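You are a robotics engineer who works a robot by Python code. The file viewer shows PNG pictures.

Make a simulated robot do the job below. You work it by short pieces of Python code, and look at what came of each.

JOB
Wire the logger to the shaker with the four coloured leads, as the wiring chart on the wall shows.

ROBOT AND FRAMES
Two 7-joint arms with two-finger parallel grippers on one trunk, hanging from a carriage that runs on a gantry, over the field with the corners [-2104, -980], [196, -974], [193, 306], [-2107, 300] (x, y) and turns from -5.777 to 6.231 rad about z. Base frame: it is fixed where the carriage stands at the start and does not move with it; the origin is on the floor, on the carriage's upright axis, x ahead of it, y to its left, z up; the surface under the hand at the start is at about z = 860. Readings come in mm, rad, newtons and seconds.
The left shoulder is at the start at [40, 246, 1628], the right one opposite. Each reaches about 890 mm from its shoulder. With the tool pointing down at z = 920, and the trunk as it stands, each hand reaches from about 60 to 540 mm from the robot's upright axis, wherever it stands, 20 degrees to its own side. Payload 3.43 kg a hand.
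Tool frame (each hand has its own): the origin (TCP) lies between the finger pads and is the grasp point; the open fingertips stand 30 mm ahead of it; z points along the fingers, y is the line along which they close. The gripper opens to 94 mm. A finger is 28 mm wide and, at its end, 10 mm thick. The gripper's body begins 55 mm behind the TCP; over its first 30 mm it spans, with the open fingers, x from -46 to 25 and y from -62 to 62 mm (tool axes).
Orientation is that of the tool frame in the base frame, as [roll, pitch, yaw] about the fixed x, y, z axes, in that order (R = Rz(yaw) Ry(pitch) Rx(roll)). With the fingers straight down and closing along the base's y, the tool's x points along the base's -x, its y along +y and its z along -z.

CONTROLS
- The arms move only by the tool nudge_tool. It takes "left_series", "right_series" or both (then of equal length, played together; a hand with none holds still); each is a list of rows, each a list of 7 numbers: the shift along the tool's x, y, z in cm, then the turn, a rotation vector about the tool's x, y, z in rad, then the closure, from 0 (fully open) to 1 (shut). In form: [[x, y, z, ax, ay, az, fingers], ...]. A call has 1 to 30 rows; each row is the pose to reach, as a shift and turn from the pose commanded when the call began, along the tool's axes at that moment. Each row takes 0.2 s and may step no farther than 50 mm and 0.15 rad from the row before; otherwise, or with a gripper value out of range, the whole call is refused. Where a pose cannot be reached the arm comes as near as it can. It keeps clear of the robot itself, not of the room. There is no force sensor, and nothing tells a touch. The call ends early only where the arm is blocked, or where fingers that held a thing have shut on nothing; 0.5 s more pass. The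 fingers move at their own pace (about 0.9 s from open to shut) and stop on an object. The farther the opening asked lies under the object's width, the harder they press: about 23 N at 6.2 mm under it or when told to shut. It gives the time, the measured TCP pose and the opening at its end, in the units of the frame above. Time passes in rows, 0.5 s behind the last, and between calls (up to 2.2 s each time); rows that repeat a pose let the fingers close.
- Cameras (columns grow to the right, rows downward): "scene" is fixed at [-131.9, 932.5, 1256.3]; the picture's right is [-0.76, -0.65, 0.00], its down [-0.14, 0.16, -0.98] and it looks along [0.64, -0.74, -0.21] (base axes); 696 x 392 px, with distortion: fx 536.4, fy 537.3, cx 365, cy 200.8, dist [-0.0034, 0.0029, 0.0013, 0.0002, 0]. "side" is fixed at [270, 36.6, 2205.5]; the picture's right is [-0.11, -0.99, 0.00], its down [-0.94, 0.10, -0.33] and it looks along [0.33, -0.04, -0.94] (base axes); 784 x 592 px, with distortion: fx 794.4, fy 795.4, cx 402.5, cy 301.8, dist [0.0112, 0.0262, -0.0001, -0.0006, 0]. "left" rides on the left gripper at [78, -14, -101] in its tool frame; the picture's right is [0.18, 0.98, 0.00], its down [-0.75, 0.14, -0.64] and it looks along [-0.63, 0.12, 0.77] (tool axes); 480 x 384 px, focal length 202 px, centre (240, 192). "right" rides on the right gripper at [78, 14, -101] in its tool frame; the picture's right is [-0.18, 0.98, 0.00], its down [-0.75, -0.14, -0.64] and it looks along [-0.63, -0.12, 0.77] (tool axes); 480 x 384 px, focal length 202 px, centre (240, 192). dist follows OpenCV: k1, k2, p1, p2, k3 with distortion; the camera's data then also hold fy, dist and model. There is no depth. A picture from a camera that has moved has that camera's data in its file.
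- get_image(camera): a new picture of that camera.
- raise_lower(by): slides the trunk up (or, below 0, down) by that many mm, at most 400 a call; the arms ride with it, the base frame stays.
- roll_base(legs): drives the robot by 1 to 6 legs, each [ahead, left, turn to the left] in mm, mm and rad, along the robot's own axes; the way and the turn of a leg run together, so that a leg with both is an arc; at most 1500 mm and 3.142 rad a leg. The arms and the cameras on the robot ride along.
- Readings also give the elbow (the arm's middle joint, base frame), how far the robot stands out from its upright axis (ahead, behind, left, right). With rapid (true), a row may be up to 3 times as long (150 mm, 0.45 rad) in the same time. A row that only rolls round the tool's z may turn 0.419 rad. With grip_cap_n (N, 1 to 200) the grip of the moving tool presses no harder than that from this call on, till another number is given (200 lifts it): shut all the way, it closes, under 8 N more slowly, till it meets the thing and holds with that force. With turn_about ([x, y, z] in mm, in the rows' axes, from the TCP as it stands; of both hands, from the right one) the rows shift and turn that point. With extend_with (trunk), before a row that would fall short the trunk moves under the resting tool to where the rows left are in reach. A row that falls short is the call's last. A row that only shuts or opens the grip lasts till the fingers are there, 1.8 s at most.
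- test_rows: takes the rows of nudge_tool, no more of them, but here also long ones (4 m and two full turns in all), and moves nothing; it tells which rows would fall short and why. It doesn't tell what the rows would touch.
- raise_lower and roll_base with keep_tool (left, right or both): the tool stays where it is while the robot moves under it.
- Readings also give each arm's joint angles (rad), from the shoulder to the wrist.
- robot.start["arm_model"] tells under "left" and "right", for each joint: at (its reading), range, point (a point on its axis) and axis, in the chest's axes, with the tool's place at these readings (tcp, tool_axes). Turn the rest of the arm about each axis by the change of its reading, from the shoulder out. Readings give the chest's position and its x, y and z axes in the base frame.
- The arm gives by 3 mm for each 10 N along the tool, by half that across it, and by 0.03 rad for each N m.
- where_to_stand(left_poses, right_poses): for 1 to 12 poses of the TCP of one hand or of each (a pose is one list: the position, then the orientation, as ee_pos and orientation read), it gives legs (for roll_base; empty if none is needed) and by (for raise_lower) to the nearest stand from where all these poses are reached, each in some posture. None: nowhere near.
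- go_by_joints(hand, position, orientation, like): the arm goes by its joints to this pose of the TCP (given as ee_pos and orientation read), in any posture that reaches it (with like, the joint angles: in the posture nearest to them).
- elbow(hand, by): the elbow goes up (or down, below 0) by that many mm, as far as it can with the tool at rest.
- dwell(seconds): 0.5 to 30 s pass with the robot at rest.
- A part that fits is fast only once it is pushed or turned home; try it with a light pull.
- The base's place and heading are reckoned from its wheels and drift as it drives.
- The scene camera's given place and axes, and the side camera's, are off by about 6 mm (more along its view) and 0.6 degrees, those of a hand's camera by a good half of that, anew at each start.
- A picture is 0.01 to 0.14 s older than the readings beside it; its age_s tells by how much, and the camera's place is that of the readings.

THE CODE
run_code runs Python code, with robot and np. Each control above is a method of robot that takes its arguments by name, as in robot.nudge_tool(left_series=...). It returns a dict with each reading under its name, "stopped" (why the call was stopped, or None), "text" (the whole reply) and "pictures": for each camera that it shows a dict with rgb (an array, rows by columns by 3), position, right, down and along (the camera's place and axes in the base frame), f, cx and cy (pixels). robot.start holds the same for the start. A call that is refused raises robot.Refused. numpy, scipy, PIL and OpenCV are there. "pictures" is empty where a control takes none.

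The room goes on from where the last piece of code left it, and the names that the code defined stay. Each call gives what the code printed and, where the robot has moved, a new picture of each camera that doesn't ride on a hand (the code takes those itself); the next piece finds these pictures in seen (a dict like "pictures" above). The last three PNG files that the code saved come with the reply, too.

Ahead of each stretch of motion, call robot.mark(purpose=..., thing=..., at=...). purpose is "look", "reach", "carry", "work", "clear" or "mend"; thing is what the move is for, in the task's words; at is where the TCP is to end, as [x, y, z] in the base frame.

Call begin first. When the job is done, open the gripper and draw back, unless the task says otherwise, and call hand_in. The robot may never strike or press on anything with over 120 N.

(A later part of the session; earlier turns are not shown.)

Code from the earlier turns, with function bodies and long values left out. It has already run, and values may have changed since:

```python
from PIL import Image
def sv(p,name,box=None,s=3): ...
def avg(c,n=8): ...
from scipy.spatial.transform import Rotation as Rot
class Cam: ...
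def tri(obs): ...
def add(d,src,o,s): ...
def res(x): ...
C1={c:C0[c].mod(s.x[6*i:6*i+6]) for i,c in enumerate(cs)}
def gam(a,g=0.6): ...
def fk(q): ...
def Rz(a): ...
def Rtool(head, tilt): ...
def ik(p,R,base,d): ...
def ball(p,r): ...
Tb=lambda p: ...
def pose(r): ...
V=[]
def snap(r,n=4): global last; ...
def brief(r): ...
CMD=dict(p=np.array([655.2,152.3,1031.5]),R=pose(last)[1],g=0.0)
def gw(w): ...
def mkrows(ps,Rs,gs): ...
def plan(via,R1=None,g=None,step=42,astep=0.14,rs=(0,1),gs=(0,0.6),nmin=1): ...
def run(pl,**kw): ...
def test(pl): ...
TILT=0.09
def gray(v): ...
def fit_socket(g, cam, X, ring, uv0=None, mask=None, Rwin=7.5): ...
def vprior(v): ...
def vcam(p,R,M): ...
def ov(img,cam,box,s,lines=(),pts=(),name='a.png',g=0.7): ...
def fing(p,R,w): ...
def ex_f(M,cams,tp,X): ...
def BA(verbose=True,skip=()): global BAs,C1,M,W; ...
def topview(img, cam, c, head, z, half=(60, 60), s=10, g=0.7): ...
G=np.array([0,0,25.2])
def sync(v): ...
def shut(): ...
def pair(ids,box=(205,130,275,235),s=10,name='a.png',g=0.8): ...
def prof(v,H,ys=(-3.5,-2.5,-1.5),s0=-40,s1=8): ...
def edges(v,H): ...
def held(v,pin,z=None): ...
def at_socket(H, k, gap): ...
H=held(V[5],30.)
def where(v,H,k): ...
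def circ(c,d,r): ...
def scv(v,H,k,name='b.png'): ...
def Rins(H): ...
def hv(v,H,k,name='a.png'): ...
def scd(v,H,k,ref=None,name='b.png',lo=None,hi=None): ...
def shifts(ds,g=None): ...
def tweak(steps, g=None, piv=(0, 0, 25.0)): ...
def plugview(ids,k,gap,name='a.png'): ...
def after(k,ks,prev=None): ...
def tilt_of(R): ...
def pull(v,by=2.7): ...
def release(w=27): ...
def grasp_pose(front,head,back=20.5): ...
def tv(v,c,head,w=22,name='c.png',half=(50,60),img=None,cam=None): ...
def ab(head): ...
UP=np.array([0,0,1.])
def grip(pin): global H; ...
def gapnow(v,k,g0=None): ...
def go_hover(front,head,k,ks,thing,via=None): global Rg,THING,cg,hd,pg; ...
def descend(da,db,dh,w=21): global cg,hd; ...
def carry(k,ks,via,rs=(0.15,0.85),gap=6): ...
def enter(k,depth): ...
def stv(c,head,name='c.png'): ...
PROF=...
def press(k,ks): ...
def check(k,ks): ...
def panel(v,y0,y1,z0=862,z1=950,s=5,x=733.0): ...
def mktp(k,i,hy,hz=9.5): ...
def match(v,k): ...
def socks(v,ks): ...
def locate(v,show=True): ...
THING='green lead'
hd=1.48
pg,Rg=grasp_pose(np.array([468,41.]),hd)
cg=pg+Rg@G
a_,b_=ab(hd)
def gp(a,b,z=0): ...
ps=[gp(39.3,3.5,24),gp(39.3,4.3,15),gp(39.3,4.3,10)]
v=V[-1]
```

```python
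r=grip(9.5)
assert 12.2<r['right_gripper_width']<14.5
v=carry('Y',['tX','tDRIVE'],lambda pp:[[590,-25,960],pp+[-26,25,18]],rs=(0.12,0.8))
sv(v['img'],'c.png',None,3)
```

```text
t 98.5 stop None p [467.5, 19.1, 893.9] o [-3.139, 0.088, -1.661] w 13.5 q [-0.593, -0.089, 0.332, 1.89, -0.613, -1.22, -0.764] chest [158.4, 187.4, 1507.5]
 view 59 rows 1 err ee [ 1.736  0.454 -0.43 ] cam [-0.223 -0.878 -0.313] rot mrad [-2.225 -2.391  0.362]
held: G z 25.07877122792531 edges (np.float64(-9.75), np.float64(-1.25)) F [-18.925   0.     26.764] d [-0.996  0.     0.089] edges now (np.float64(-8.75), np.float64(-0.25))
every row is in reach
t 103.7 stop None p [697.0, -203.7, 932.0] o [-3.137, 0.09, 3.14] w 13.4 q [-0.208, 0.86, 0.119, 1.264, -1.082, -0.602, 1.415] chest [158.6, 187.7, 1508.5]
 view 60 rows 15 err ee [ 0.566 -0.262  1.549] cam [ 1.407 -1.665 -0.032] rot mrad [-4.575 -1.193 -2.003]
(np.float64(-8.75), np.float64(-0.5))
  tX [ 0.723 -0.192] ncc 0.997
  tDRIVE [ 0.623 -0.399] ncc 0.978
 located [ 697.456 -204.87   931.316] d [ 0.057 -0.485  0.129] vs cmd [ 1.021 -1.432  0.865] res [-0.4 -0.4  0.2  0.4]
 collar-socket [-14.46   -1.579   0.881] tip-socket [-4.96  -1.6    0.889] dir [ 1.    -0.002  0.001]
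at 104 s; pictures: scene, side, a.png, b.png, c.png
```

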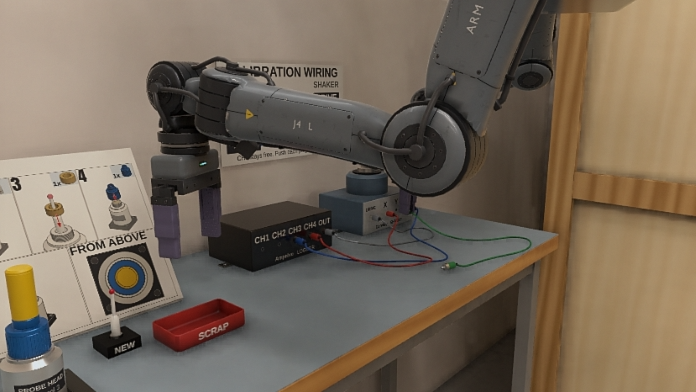

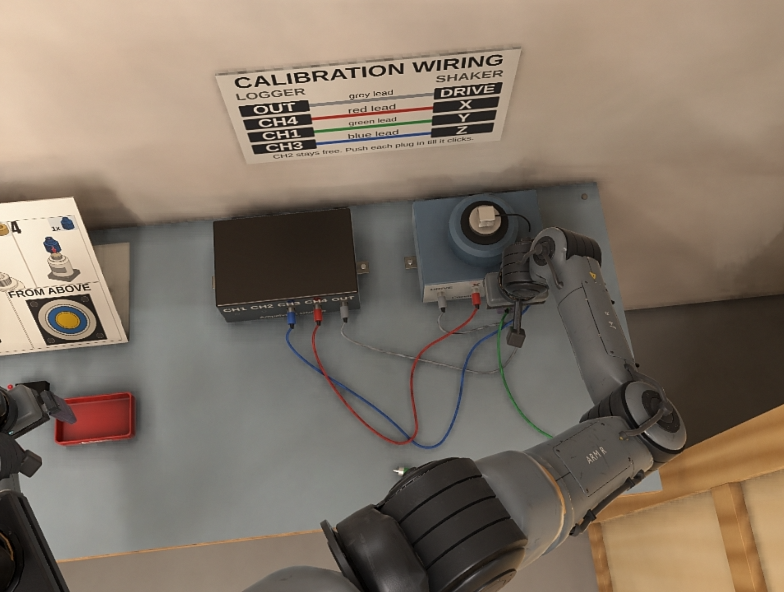

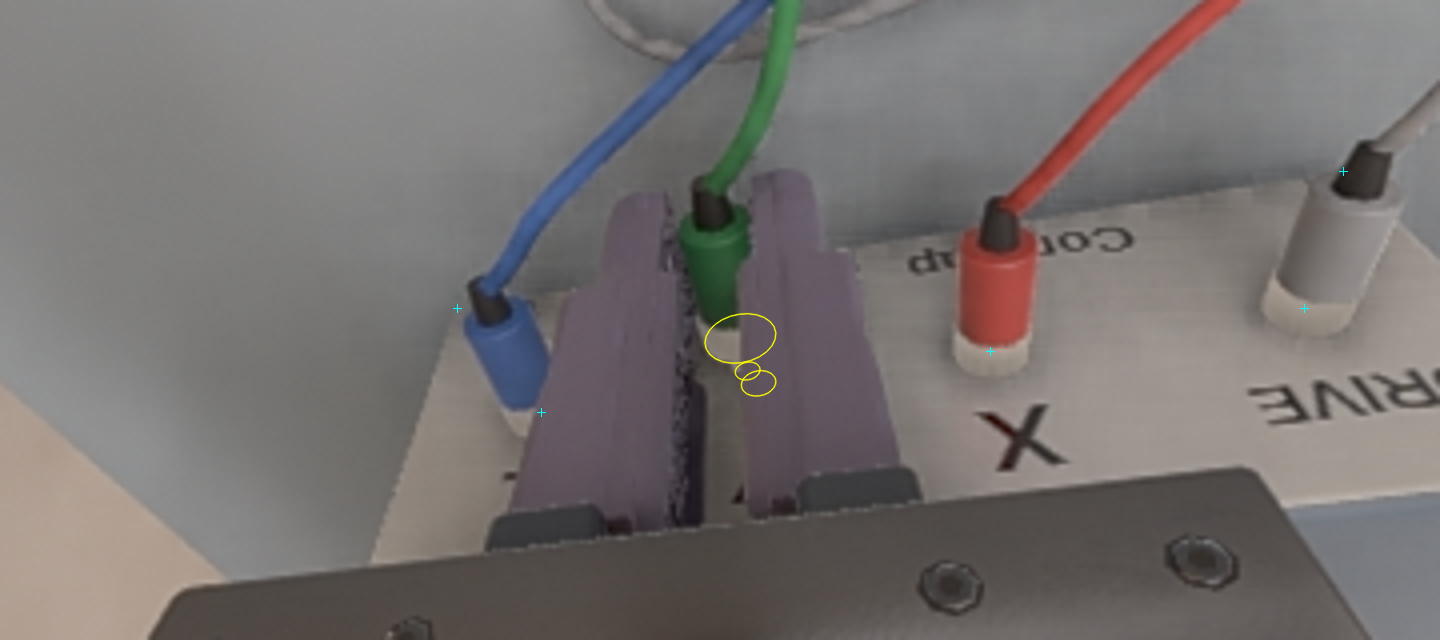

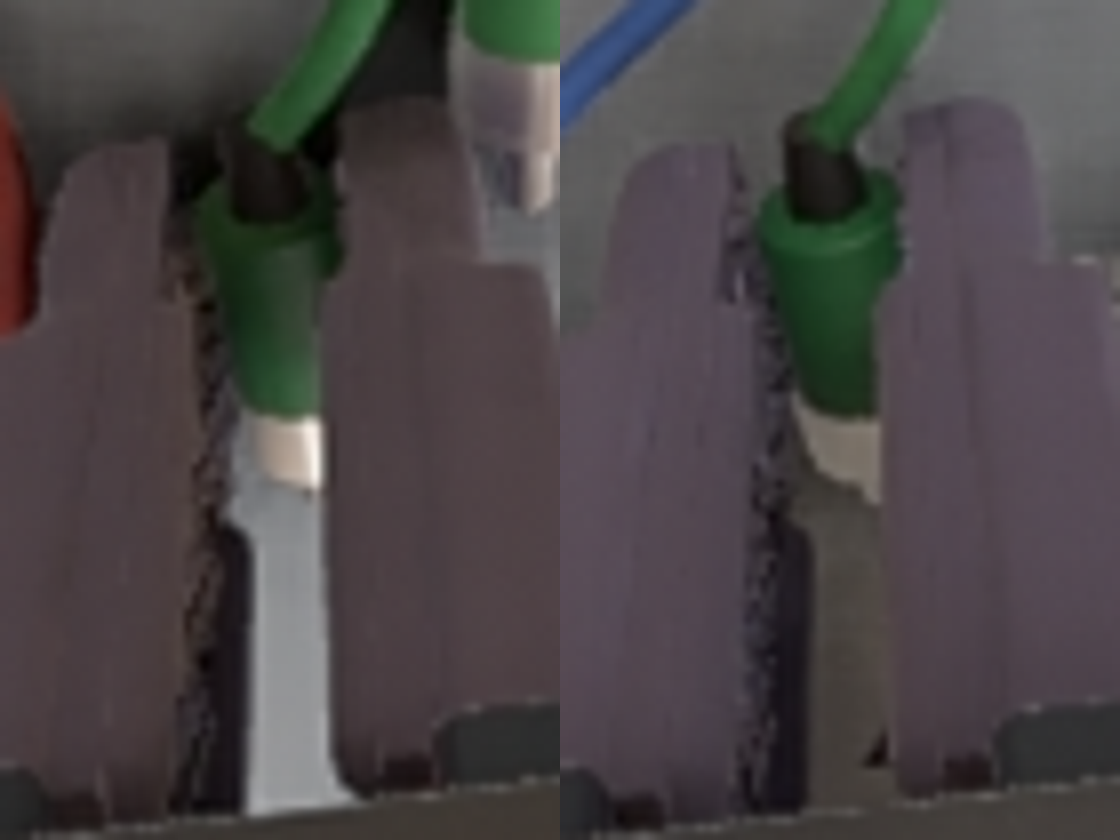

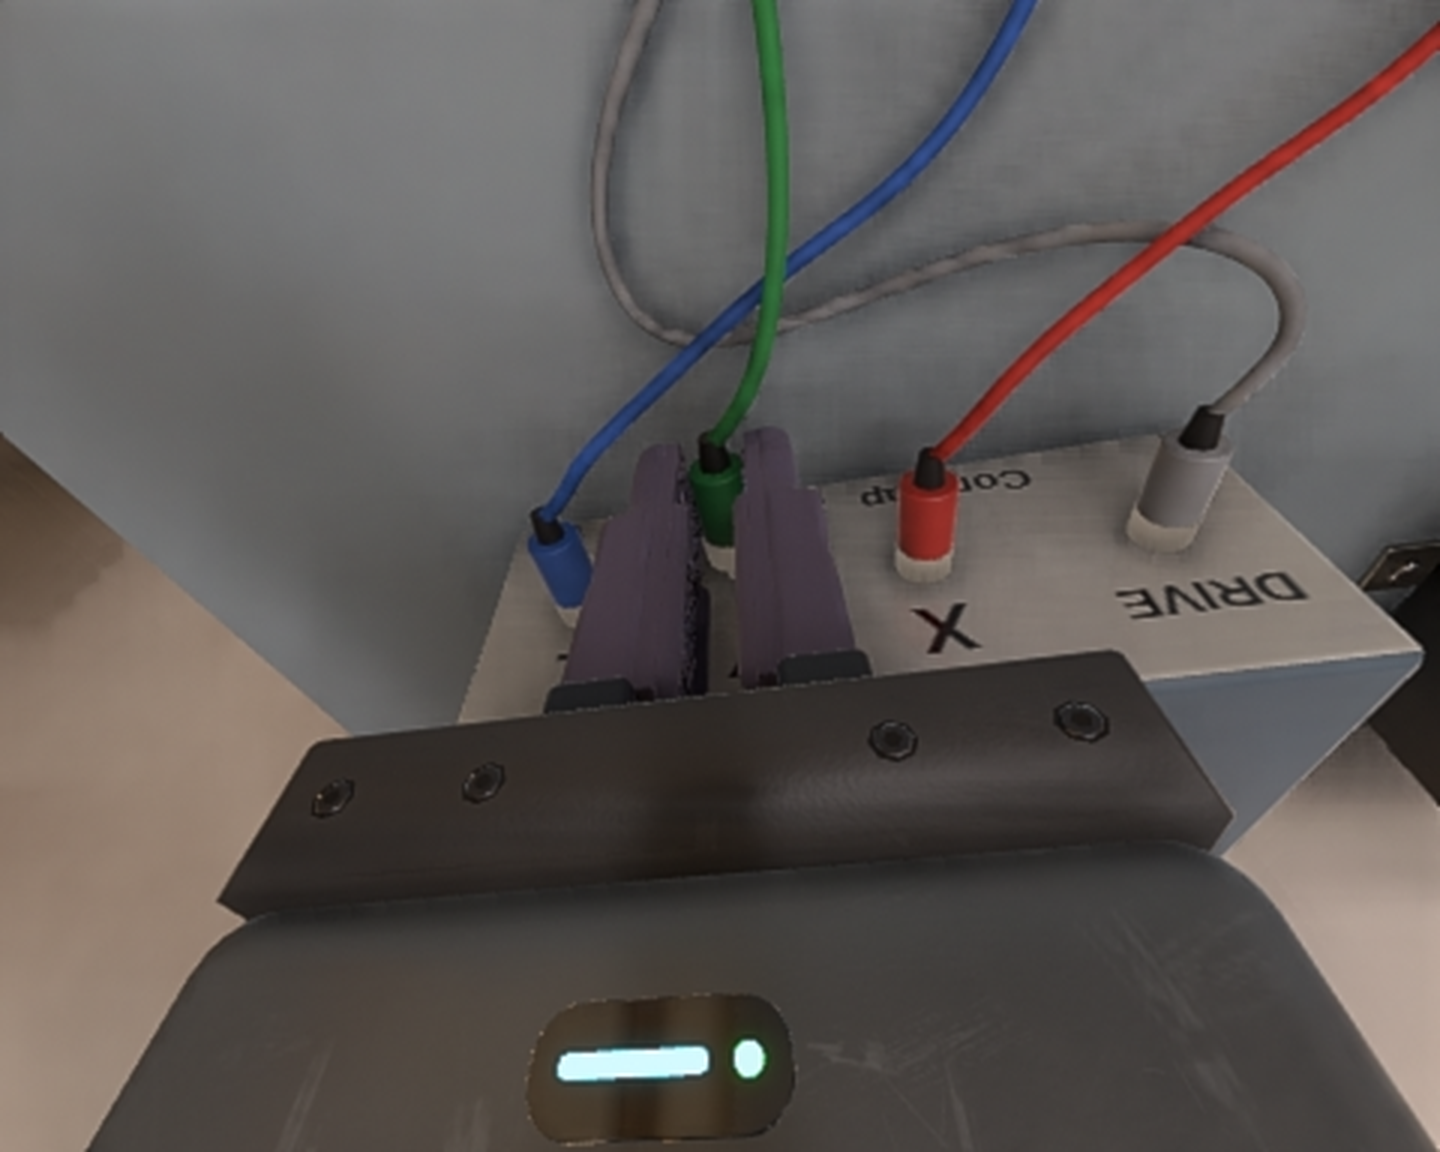

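```python
print(last['text'])
def jac(q):
    q=np.array(q,float);p0,R0,_=fk(q);g0=p0+R0@[0,0,25];Rb=Rz(0.453);J=[]
    for i in range(7):
        d=np.zeros(7);d[i]=1e-4;p,R,_=fk(q+d)
        J.append(np.r_[Rb@(p+R@[0,0,25]-g0)/1e-4/1000,Rb@Rot.from_matrix(R@R0.T).as_rotvec()/1e-4])
    return np.array(J).T
def basis(q):
    J=jac(q);B=[sum(J[:,i]*J[0,i] for i in g) for g in ((0,1),(2,3),(4,5,6))];return np.array(B+[np.r_[1,0,0,0,0,0.]]).T*1000
def defl(v):
    c=v['cmd'];return np.r_[(c['p']+c['R']@[0,0,25])-(v['pe']+v['Re']@[0,0,25]),1000*Rot.from_matrix(c['R']@v['Re'].T).as_rotvec()]
from scipy.optimize import nnls
ids=(14,22,31,38,45,52);wt=np.array([1,1,1,.2,.2,.2])
kk,_=nnls(np.vstack([basis(V[i]['q'])*wt[:,None] for i in ids]+[[[0,0,0,3000]]]),np.concatenate([defl(V[i])*wt for i in ids]+[[2.1*3]]))
print(kk)
for i in ids: print(i,defl(V[i]),basis(V[i]['q'])@kk)
print('now',basis(V[-1]['q'])@kk)
print('post',tri([(C1['scene'],np.array((556.,236))),(C1['side'],np.array((661.,491)))]))
for z in (600,900,1200,1400): print(z,C1['side'].plane((700,440),z),C1['side'].plane((783,404),z))
```

```text
clock: 103.7
left_ee_pos: [533.8, 539.4, 1050.3]
left_orientation: [-3.14, -0.001, -2.688]
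left_gripper_width: 94.1
left_joint angles: [0.215, -0.042, -0.204, 1.593, 0.01, -1.813, 0.197]
left_elbow: [186.1, 450.7, 1183.1]
right_ee_pos: [697.0, -203.7, 932.0]
right_orientation: [-3.137, 0.09, 3.14]
right_gripper_width: 13.4
right_joint angles: [-0.208, 0.86, 0.119, 1.264, -1.082, -0.602, 1.415]
right_elbow: [404.3, -256.1, 1287.6]
right joints allow a turn about the tool's z of: [5.934, -4.887]
trunk travel left (down, up): [-661.0, 120.0]
robot x, y, heading: [153.7, 184.0, 0.453]
stands out: [539.0, 94.0, 306.0, 680.0]
chest position: [158.6, 187.7, 1508.5]
chest axes: [[0.8988, 0.4383, -0.0001], [-0.4383, 0.8988, 0.0], [0.0001, 0.0, 1.0]]
[0.014 0.009 0.096 0.002]
14 [ 12.029  -0.405   5.483  -1.991 -32.356   2.058] [ 11.991  -0.356   4.832  -3.18  -30.915   1.469]
22 [ 12.314  -0.082   4.539   3.628 -32.758   0.553] [ 11.99    0.324   4.757   3.985 -30.678  -2.333]
31 [ 12.006  -0.482   4.948  -3.003 -36.479   4.415] [ 11.437  -0.923   4.417  -7.808 -27.743   4.325]
38 [ 11.488  -0.12    4.97    2.438 -33.48    0.759] [ 12.095   0.284   4.666   5.98  -29.678  -4.105]
45 [ 11.029  -0.215   4.348   0.588 -31.263   7.885] [ 11.759  -0.748   4.667  -6.318 -29.384   3.395]
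52 [ 10.852   0.07    4.535   4.157 -28.862  -0.158] [ 12.031   0.281   4.723   4.761 -30.317  -3.021]
now [ 14.7     0.035   5.085   2.048 -31.895 -13.338]
post (array([ 366.721, -421.146,  853.655]), [array([1.396, 0.06 ]), array([-1.184, -1.873])])
600 [ 472.083 -608.675  600.   ] [ 526.64 -795.52  600.  ]
900 [ 434.094 -488.778  900.   ] [ 478.487 -640.816  900.   ]
1200 [ 396.104 -368.882 1200.   ] [ 430.334 -486.113 1200.   ]
1400 [ 370.778 -288.951 1400.   ] [ 398.233 -382.977 1400.   ]
at 104 s; pictures: none, as the robot has not moved
```

```python
PROF0=PROF
PROF=tuple((x,z,t) for x,(_,z,t) in zip((-3,0,2.5,6,9.5,13,16.5,19.7,22.7),PROF0))
v=press('Y',['tX','tDRIVE'])
PROF=PROF0
```

```text
collar-socket [-14.46   -1.579   0.881] tip-socket [-4.96  -1.6    0.889] dir [ 1.    -0.002  0.001]
t 105.9 stop None p [710.7, -203.2, 931.4] o [3.141, 0.086, -3.141] w 13.5 q [-0.127, 0.86, 0.089, 1.196, -1.096, -0.606, 1.389] chest [154.4, 186.5, 1508.3]
 view 61 rows 9 err ee [-13.645   0.07   -3.997] cam [-12.842   0.781  -4.397] rot mrad [ 0.58  33.804  0.653]
  tX [ 0.486 -0.892] ncc 0.994
  tDRIVE [ 0.339 -1.163] ncc 0.974
 located [ 711.425 -203.245  931.667] d [ 0.365 -0.386  0.503] vs cmd [-12.919   0.025  -3.73 ] res [-0.3 -0.3  0.2  0.6]
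 collar-socket [-0.603  0.213  1.135] tip-socket [8.896 0.225 1.1  ] dir [ 1.     0.001 -0.004]
edges (np.float64(-9.0), np.float64(0.0)) gap -0.25
at 106 s; pictures: scene, side, a.png
```

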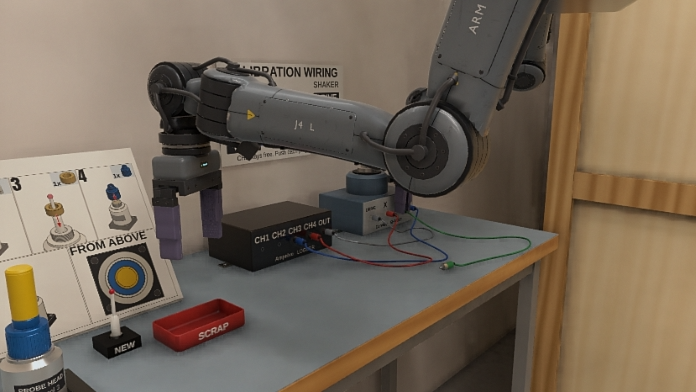

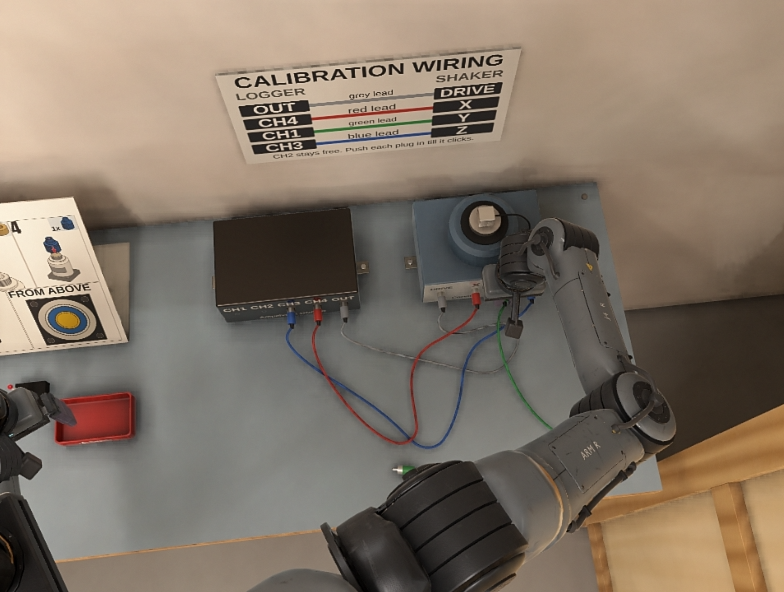

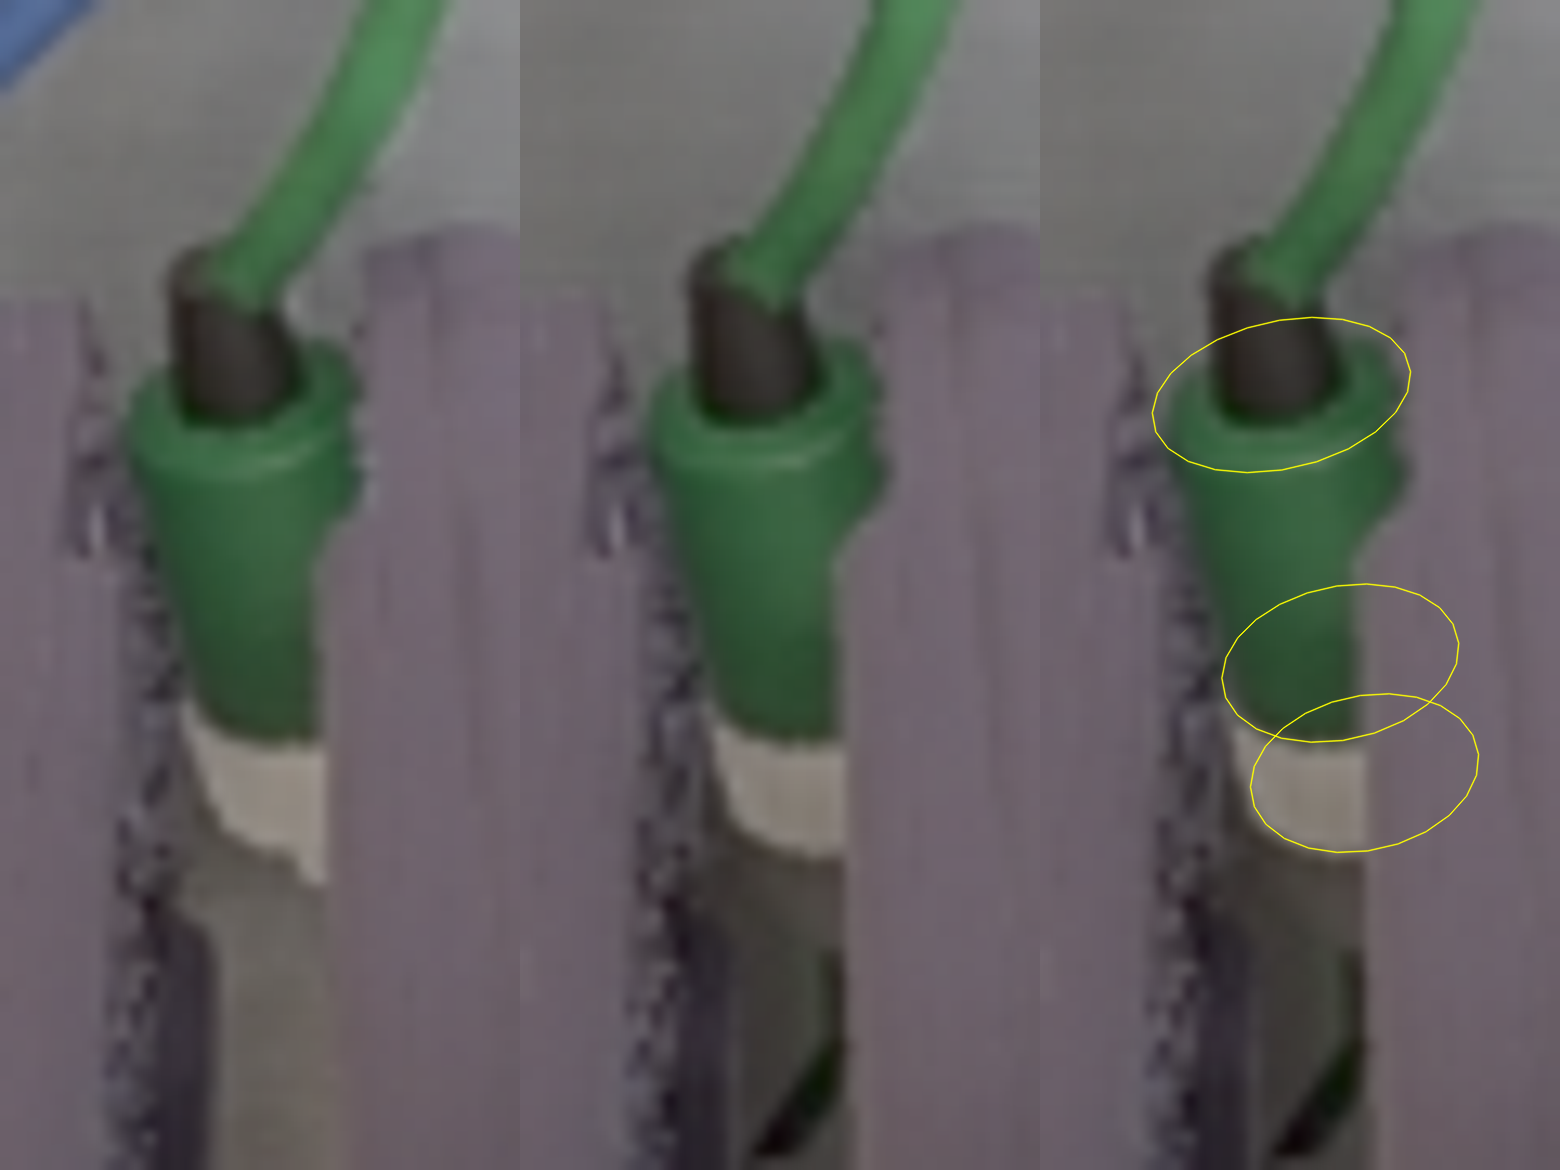

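```python
def check(k,ks,by=2.4):
    u=V[-1];x0=(u['pe']+u['Re']@H['F'])[0];pull(u,by);v=after(k,ks);dx=(v['pe']+v['Re']@H['F'])[0]-x0
    print('moved by pull',dx);assert dx>-0.7;return v
v=check('Y',['tX','tDRIVE'],3.0)
r=release();v=after('Y',['tX','tDRIVE']);v['noba']=False
S=avg('side',4);SC=avg('scene',6)
Image.fromarray(stv((440,-14),1.4,None)).save('b.png')
sv(gam(SC['f32'],.8),'c.png',(400,225,550,290),10)
```

```text
t 107.1 stop None p [710.6, -203.0, 931.4] o [-3.141, 0.088, 3.137] w 13.4 q [-0.147, 0.857, 0.094, 1.21, -1.091, -0.607, 1.4] chest [158.8, 187.4, 1508.0]
 view 62 rows 3 err ee [1.988 0.247 1.068] cam [2.705 0.988 2.458] rot mrad [ -0.615 -10.461  -4.642]
  tX [0.782 0.068] ncc 0.995
  tDRIVE [ 1.027 -0.188] ncc 0.98
 located [ 711.076 -203.138  931.879] d [ 0.149 -0.452 -0.196] vs cmd [2.464 0.109 1.547] res [-0.1 -0.5 -0.1  0.5]
 collar-socket [-0.896  0.155  1.396] tip-socket [8.604 0.111 1.382] dir [ 1.    -0.005 -0.001]
edges (np.float64(-8.75), np.float64(-0.25)) gap -0.35
moved by pull -0.2922318634622343
t 107.8 stop None p [708.0, -202.2, 929.6] o [3.141, 0.074, 3.134] w 27.5 q [-0.138, 0.855, 0.089, 1.199, -1.101, -0.607, 1.4] chest [158.3, 187.4, 1507.9]
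 view 63 rows 1 err ee [-0.612  1.047 -0.732] cam [-0.658  1.257 -1.367] rot mrad [ 0.604  3.535 -7.548]
  tX [ 1.19  -0.803] ncc 0.996
  tDRIVE [ 1.173 -0.983] ncc 0.978
 located [ 708.349 -202.926  929.657] d [ 0.33  -0.811  0.333] vs cmd [-0.263  0.321 -0.675] res [-0.4 -0.1  0.2  0.4]
 collar-socket [-3.94   0.357 -1.091] tip-socket [ 5.559  0.296 -1.225] dir [ 1.    -0.006 -0.014]
edges (np.float64(-3.5), np.float64(5.0)) gap 0.89
at 108 s; pictures: scene, side, a.png, b.png, c.png
```

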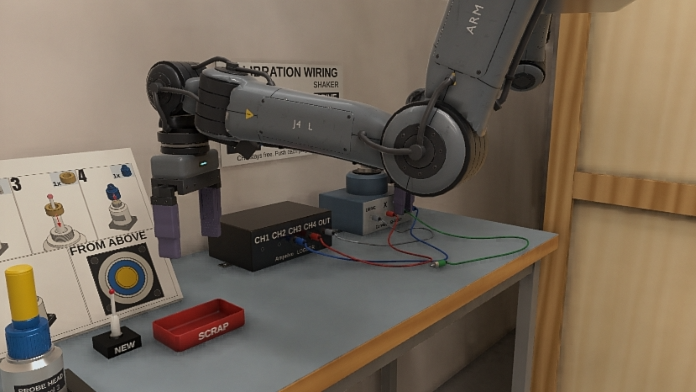

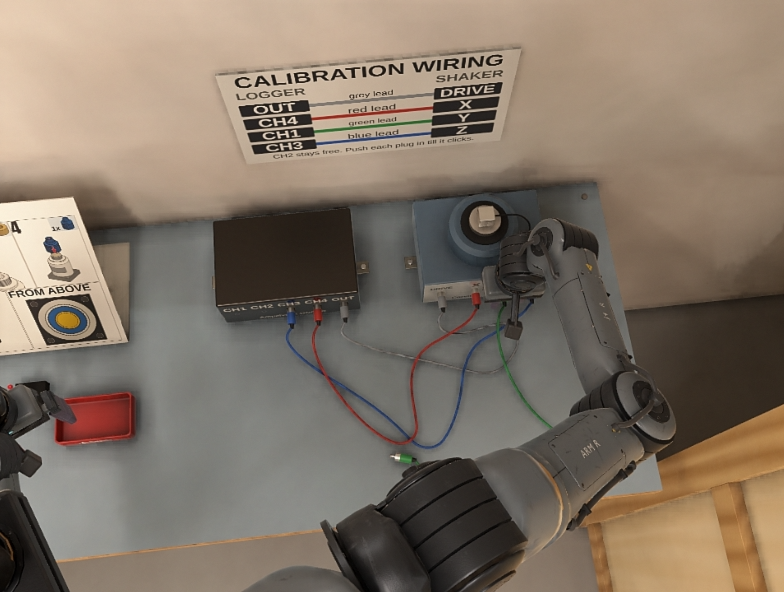

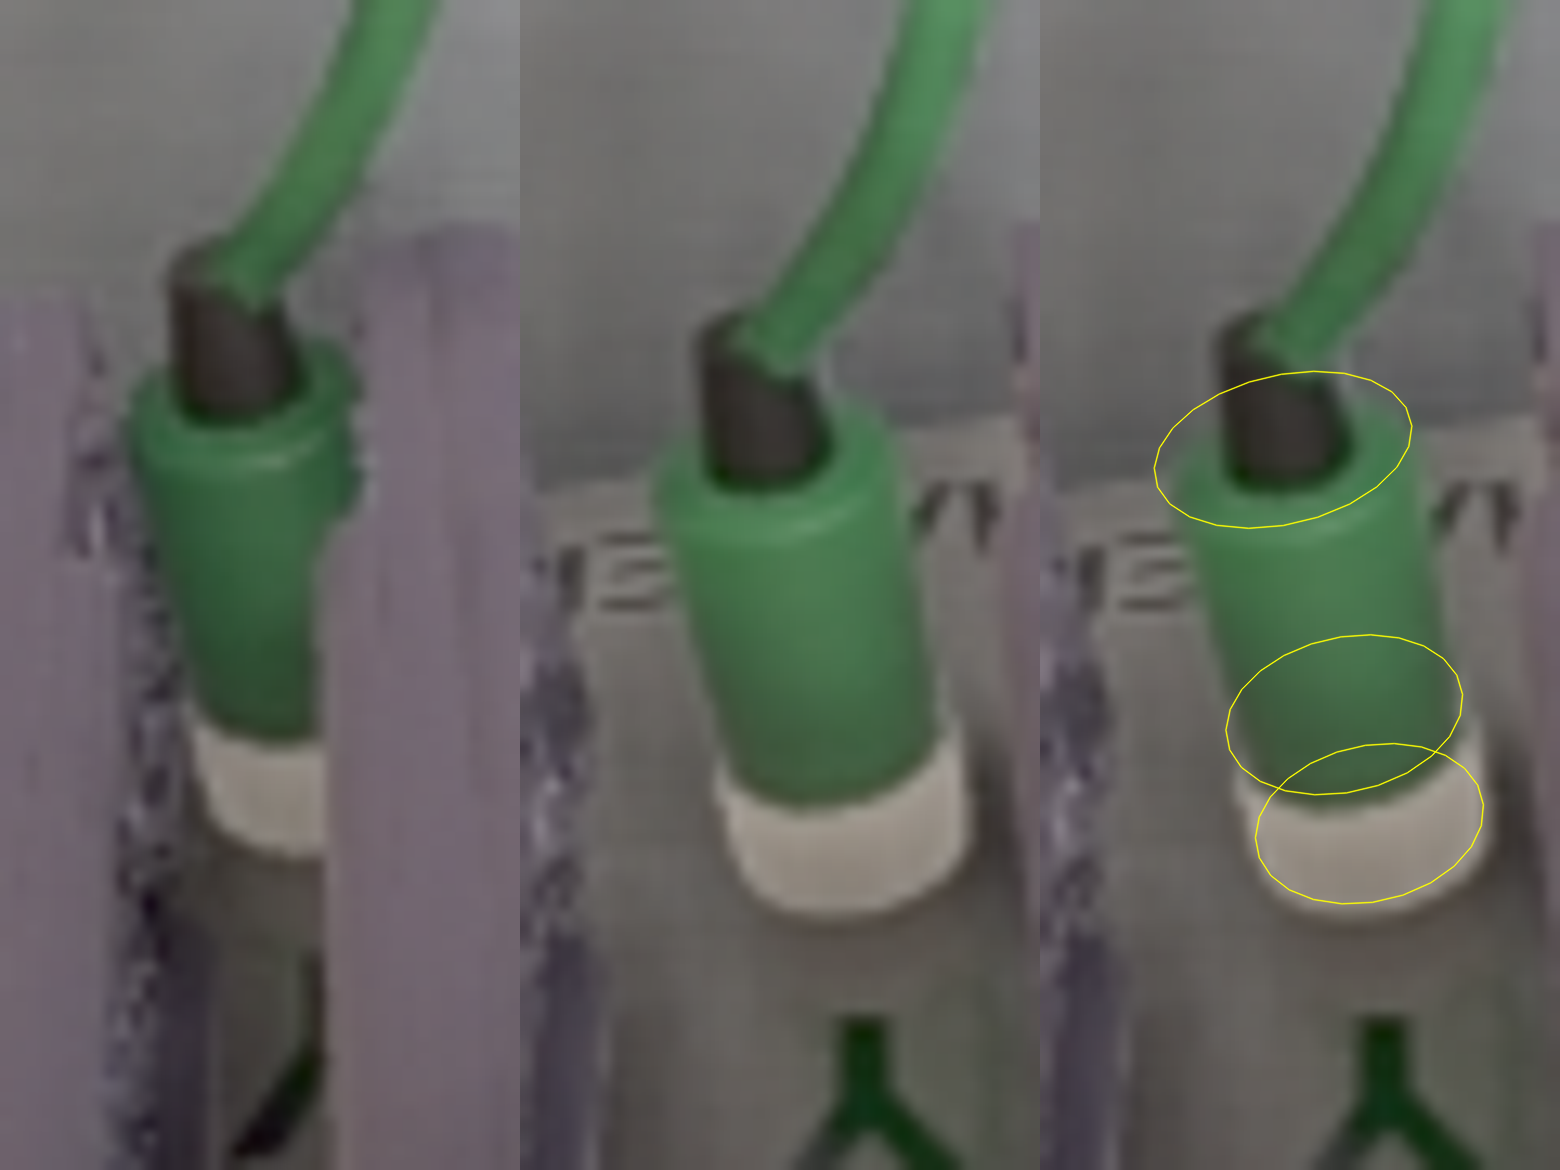

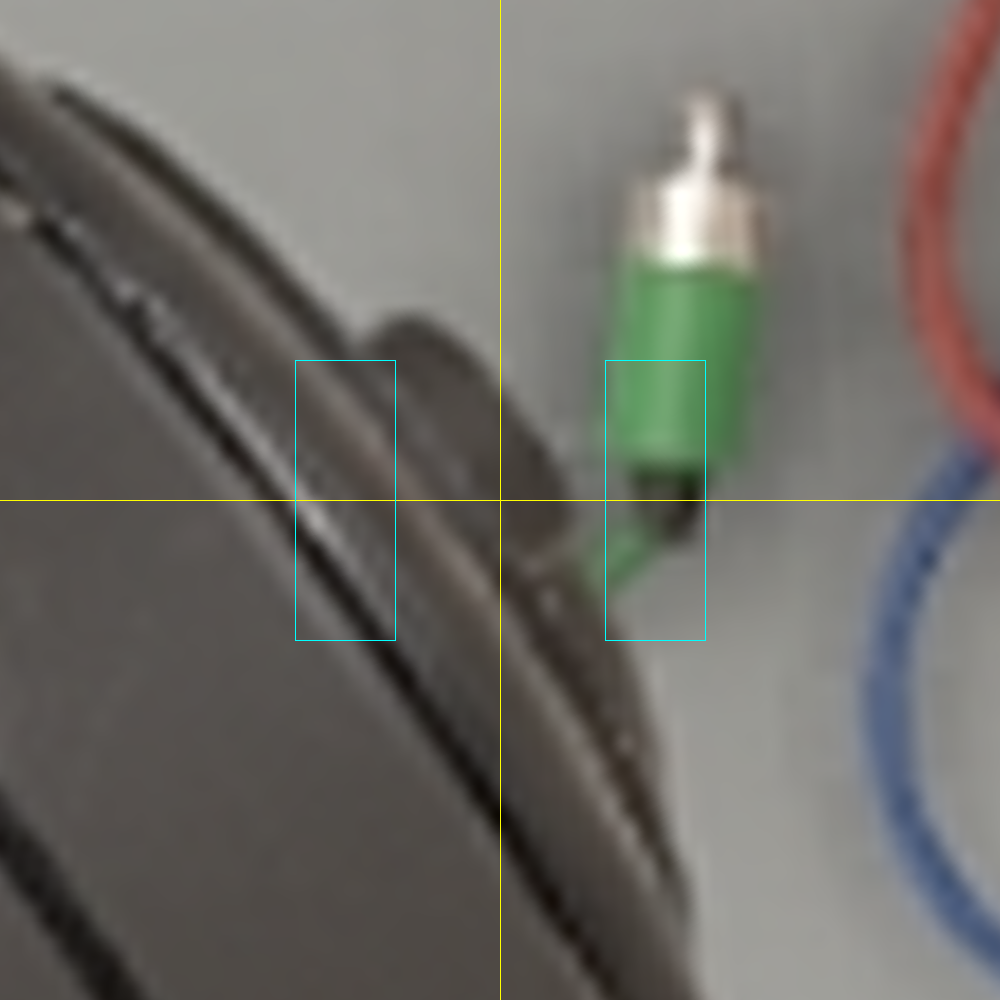

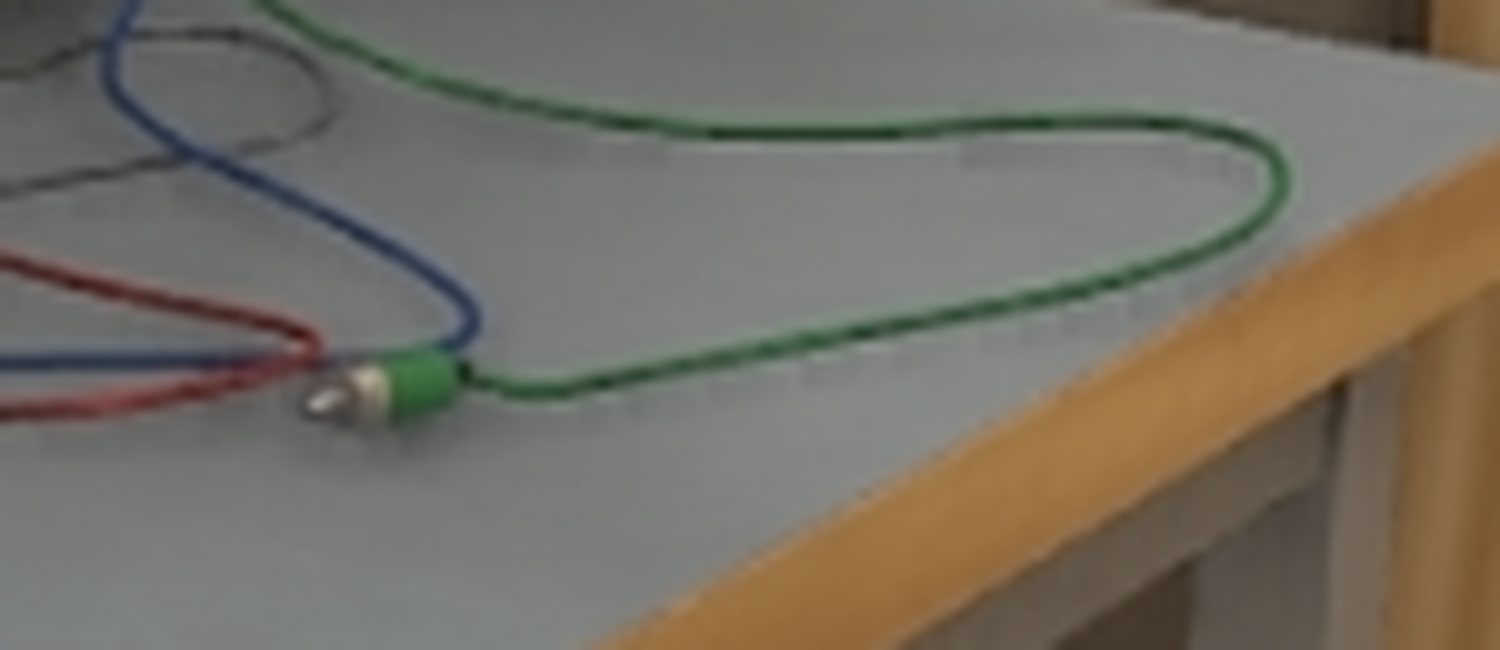

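```python
print('Y gap',gapnow(v,'Y',0))
hd=1.30
pg,Rg=grasp_pose(np.array([464.8,14.2]),hd);cg=pg+Rg@G
CMD['p']=v['pe'].copy()
robot.mark(purpose='reach',thing=THING,at=pg.round().tolist())
hov=pg+[0,0,34]
pl=plan([CMD['p']+[-10,0,22],(CMD['p']+hov)/2+[0,0,26],hov],Rg,gw(27),rs=(0.2,0.95),step=38)
t=test(pl);assert 'every row' in t['text']
r=run(pl);print(r['right_elbow']);v=V[-1];sv(v['img'],'b.png',None,2.5);locate(v);tv(v,cg,hd,21,half=(60,60));
```

```text
Y gap -0.15
every row is in reach
t 111.2 stop None p [458.4, -5.7, 929.0] o [-3.137, 0.087, -1.849] w 27.5 q [-0.579, 0.833, -0.246, 2.014, -0.803, -0.86, 0.616] chest [157.5, 187.0, 1506.2]
 view 64 rows 13 err ee [-0.31   2.035  0.67 ] cam [-1.53   1.187 -0.472] rot mrad [-4.128 -3.59  -7.813]
[318.8, -284.5, 1297.3]
 located [457.814  -6.075 928.48 ] d [0. 0. 0.] vs cmd [-0.896  1.66   0.15 ] res []
at 112 s; pictures: scene, side, b.png, c.png
```

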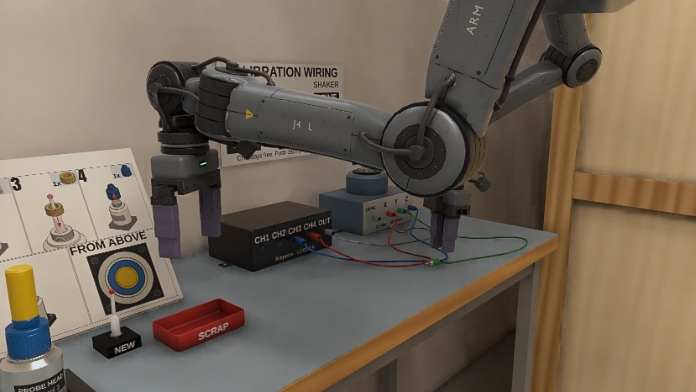

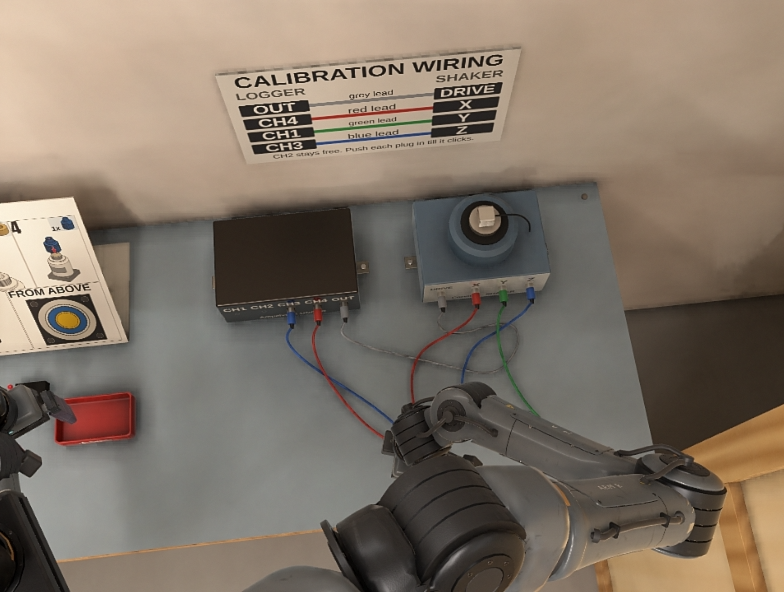

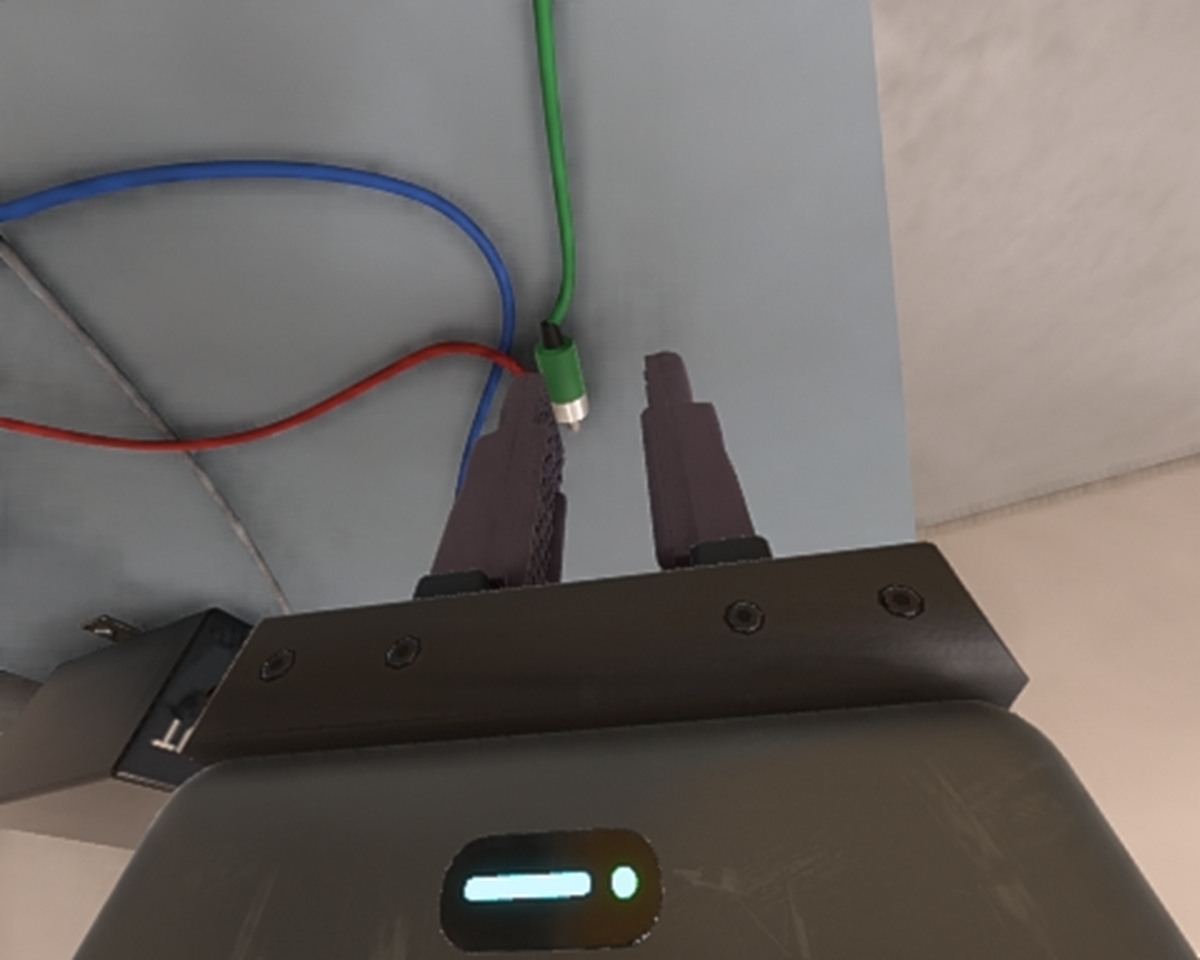

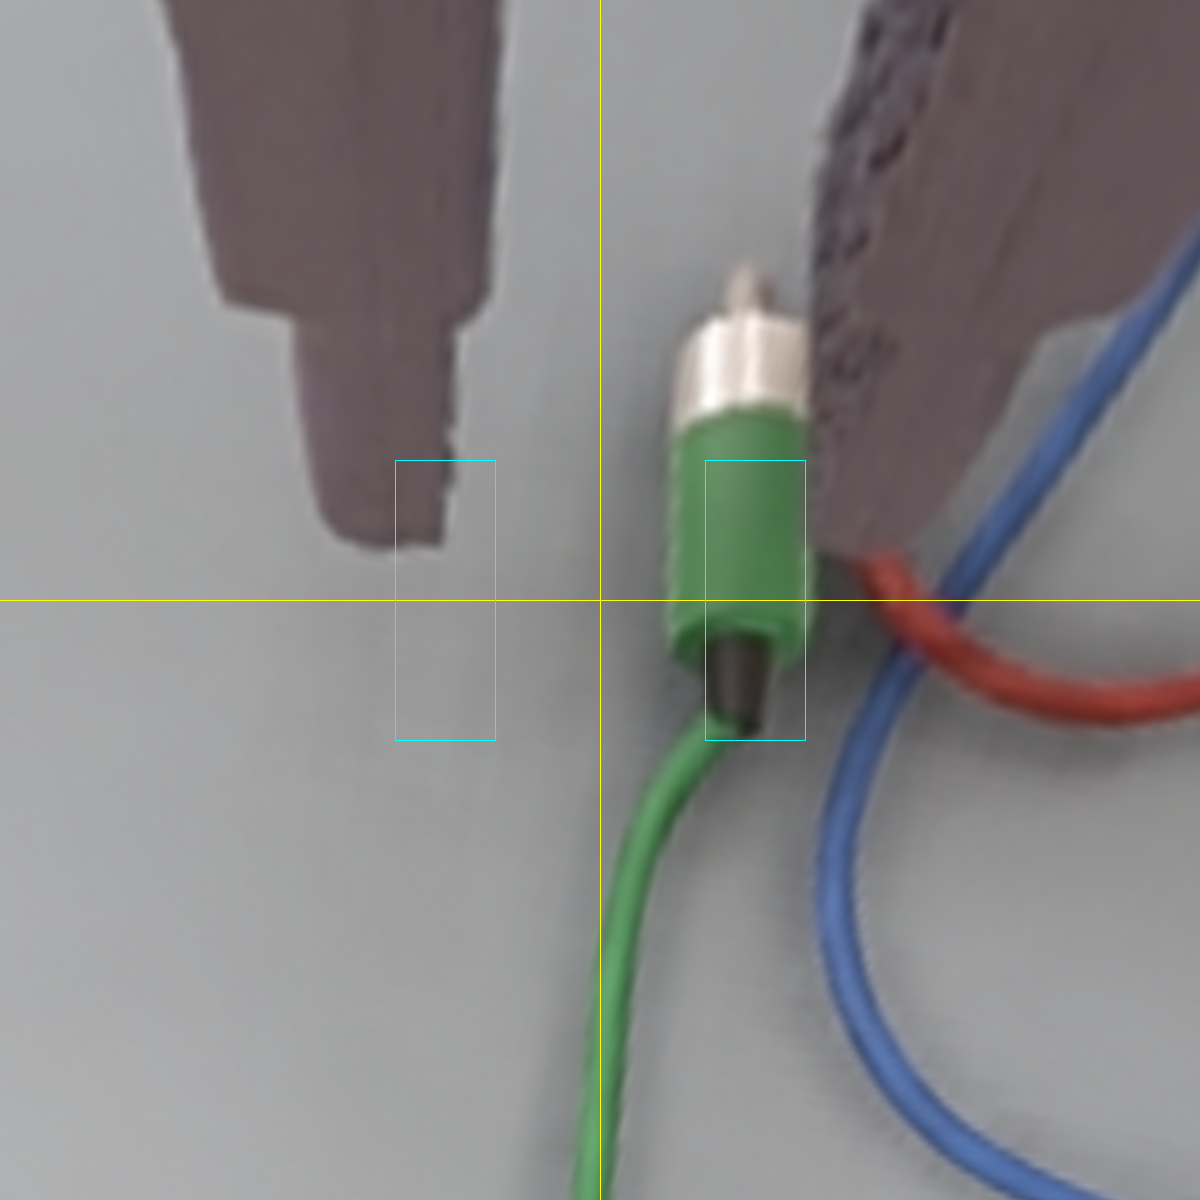

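```python
a_,b_=ab(hd);CMD['p']=v['pe'].copy()
R0_=CMD['R'];Rg=Rtool(hd-0.012,TILT)
way=[(1.5,6,30),(3.5,12.5,22),(4.3,14.3,15),(4.3,14.2,10.5),(4.3,13.2,7.5),(4.3,10.5,6.2),(4.3,7,5),(4.3,3,4.2),(4.3,-0.5,3.6),(4.3,-2.2,2),(4.3,-2.2,0)]
r=run(([gp(*w) for w in way],[Rg]*len(way),[gw(20)]*len(way)))
v=V[-1];locate(v);tv(v,v['pe']+v['Re']@G,hd-0.02,20,half=(60,60));
```

```text
t 115.4 stop None p [458.4, -3.6, 893.9] o [-3.138, 0.087, -1.859] w 20.1 q [-0.539, 0.787, -0.316, 1.902, -0.686, -0.843, 0.497] chest [157.5, 187.1, 1506.2]
 view 65 rows 11 err ee [ 0.685 -0.604 -0.43 ] cam [-0.637  0.099 -0.486] rot mrad [-3.886 -2.589 -5.725]
 located [457.707  -3.222 893.881] d [0. 0. 0.] vs cmd [-0.007 -0.226 -0.449] res []
at 115 s; pictures: scene, side, c.png
```

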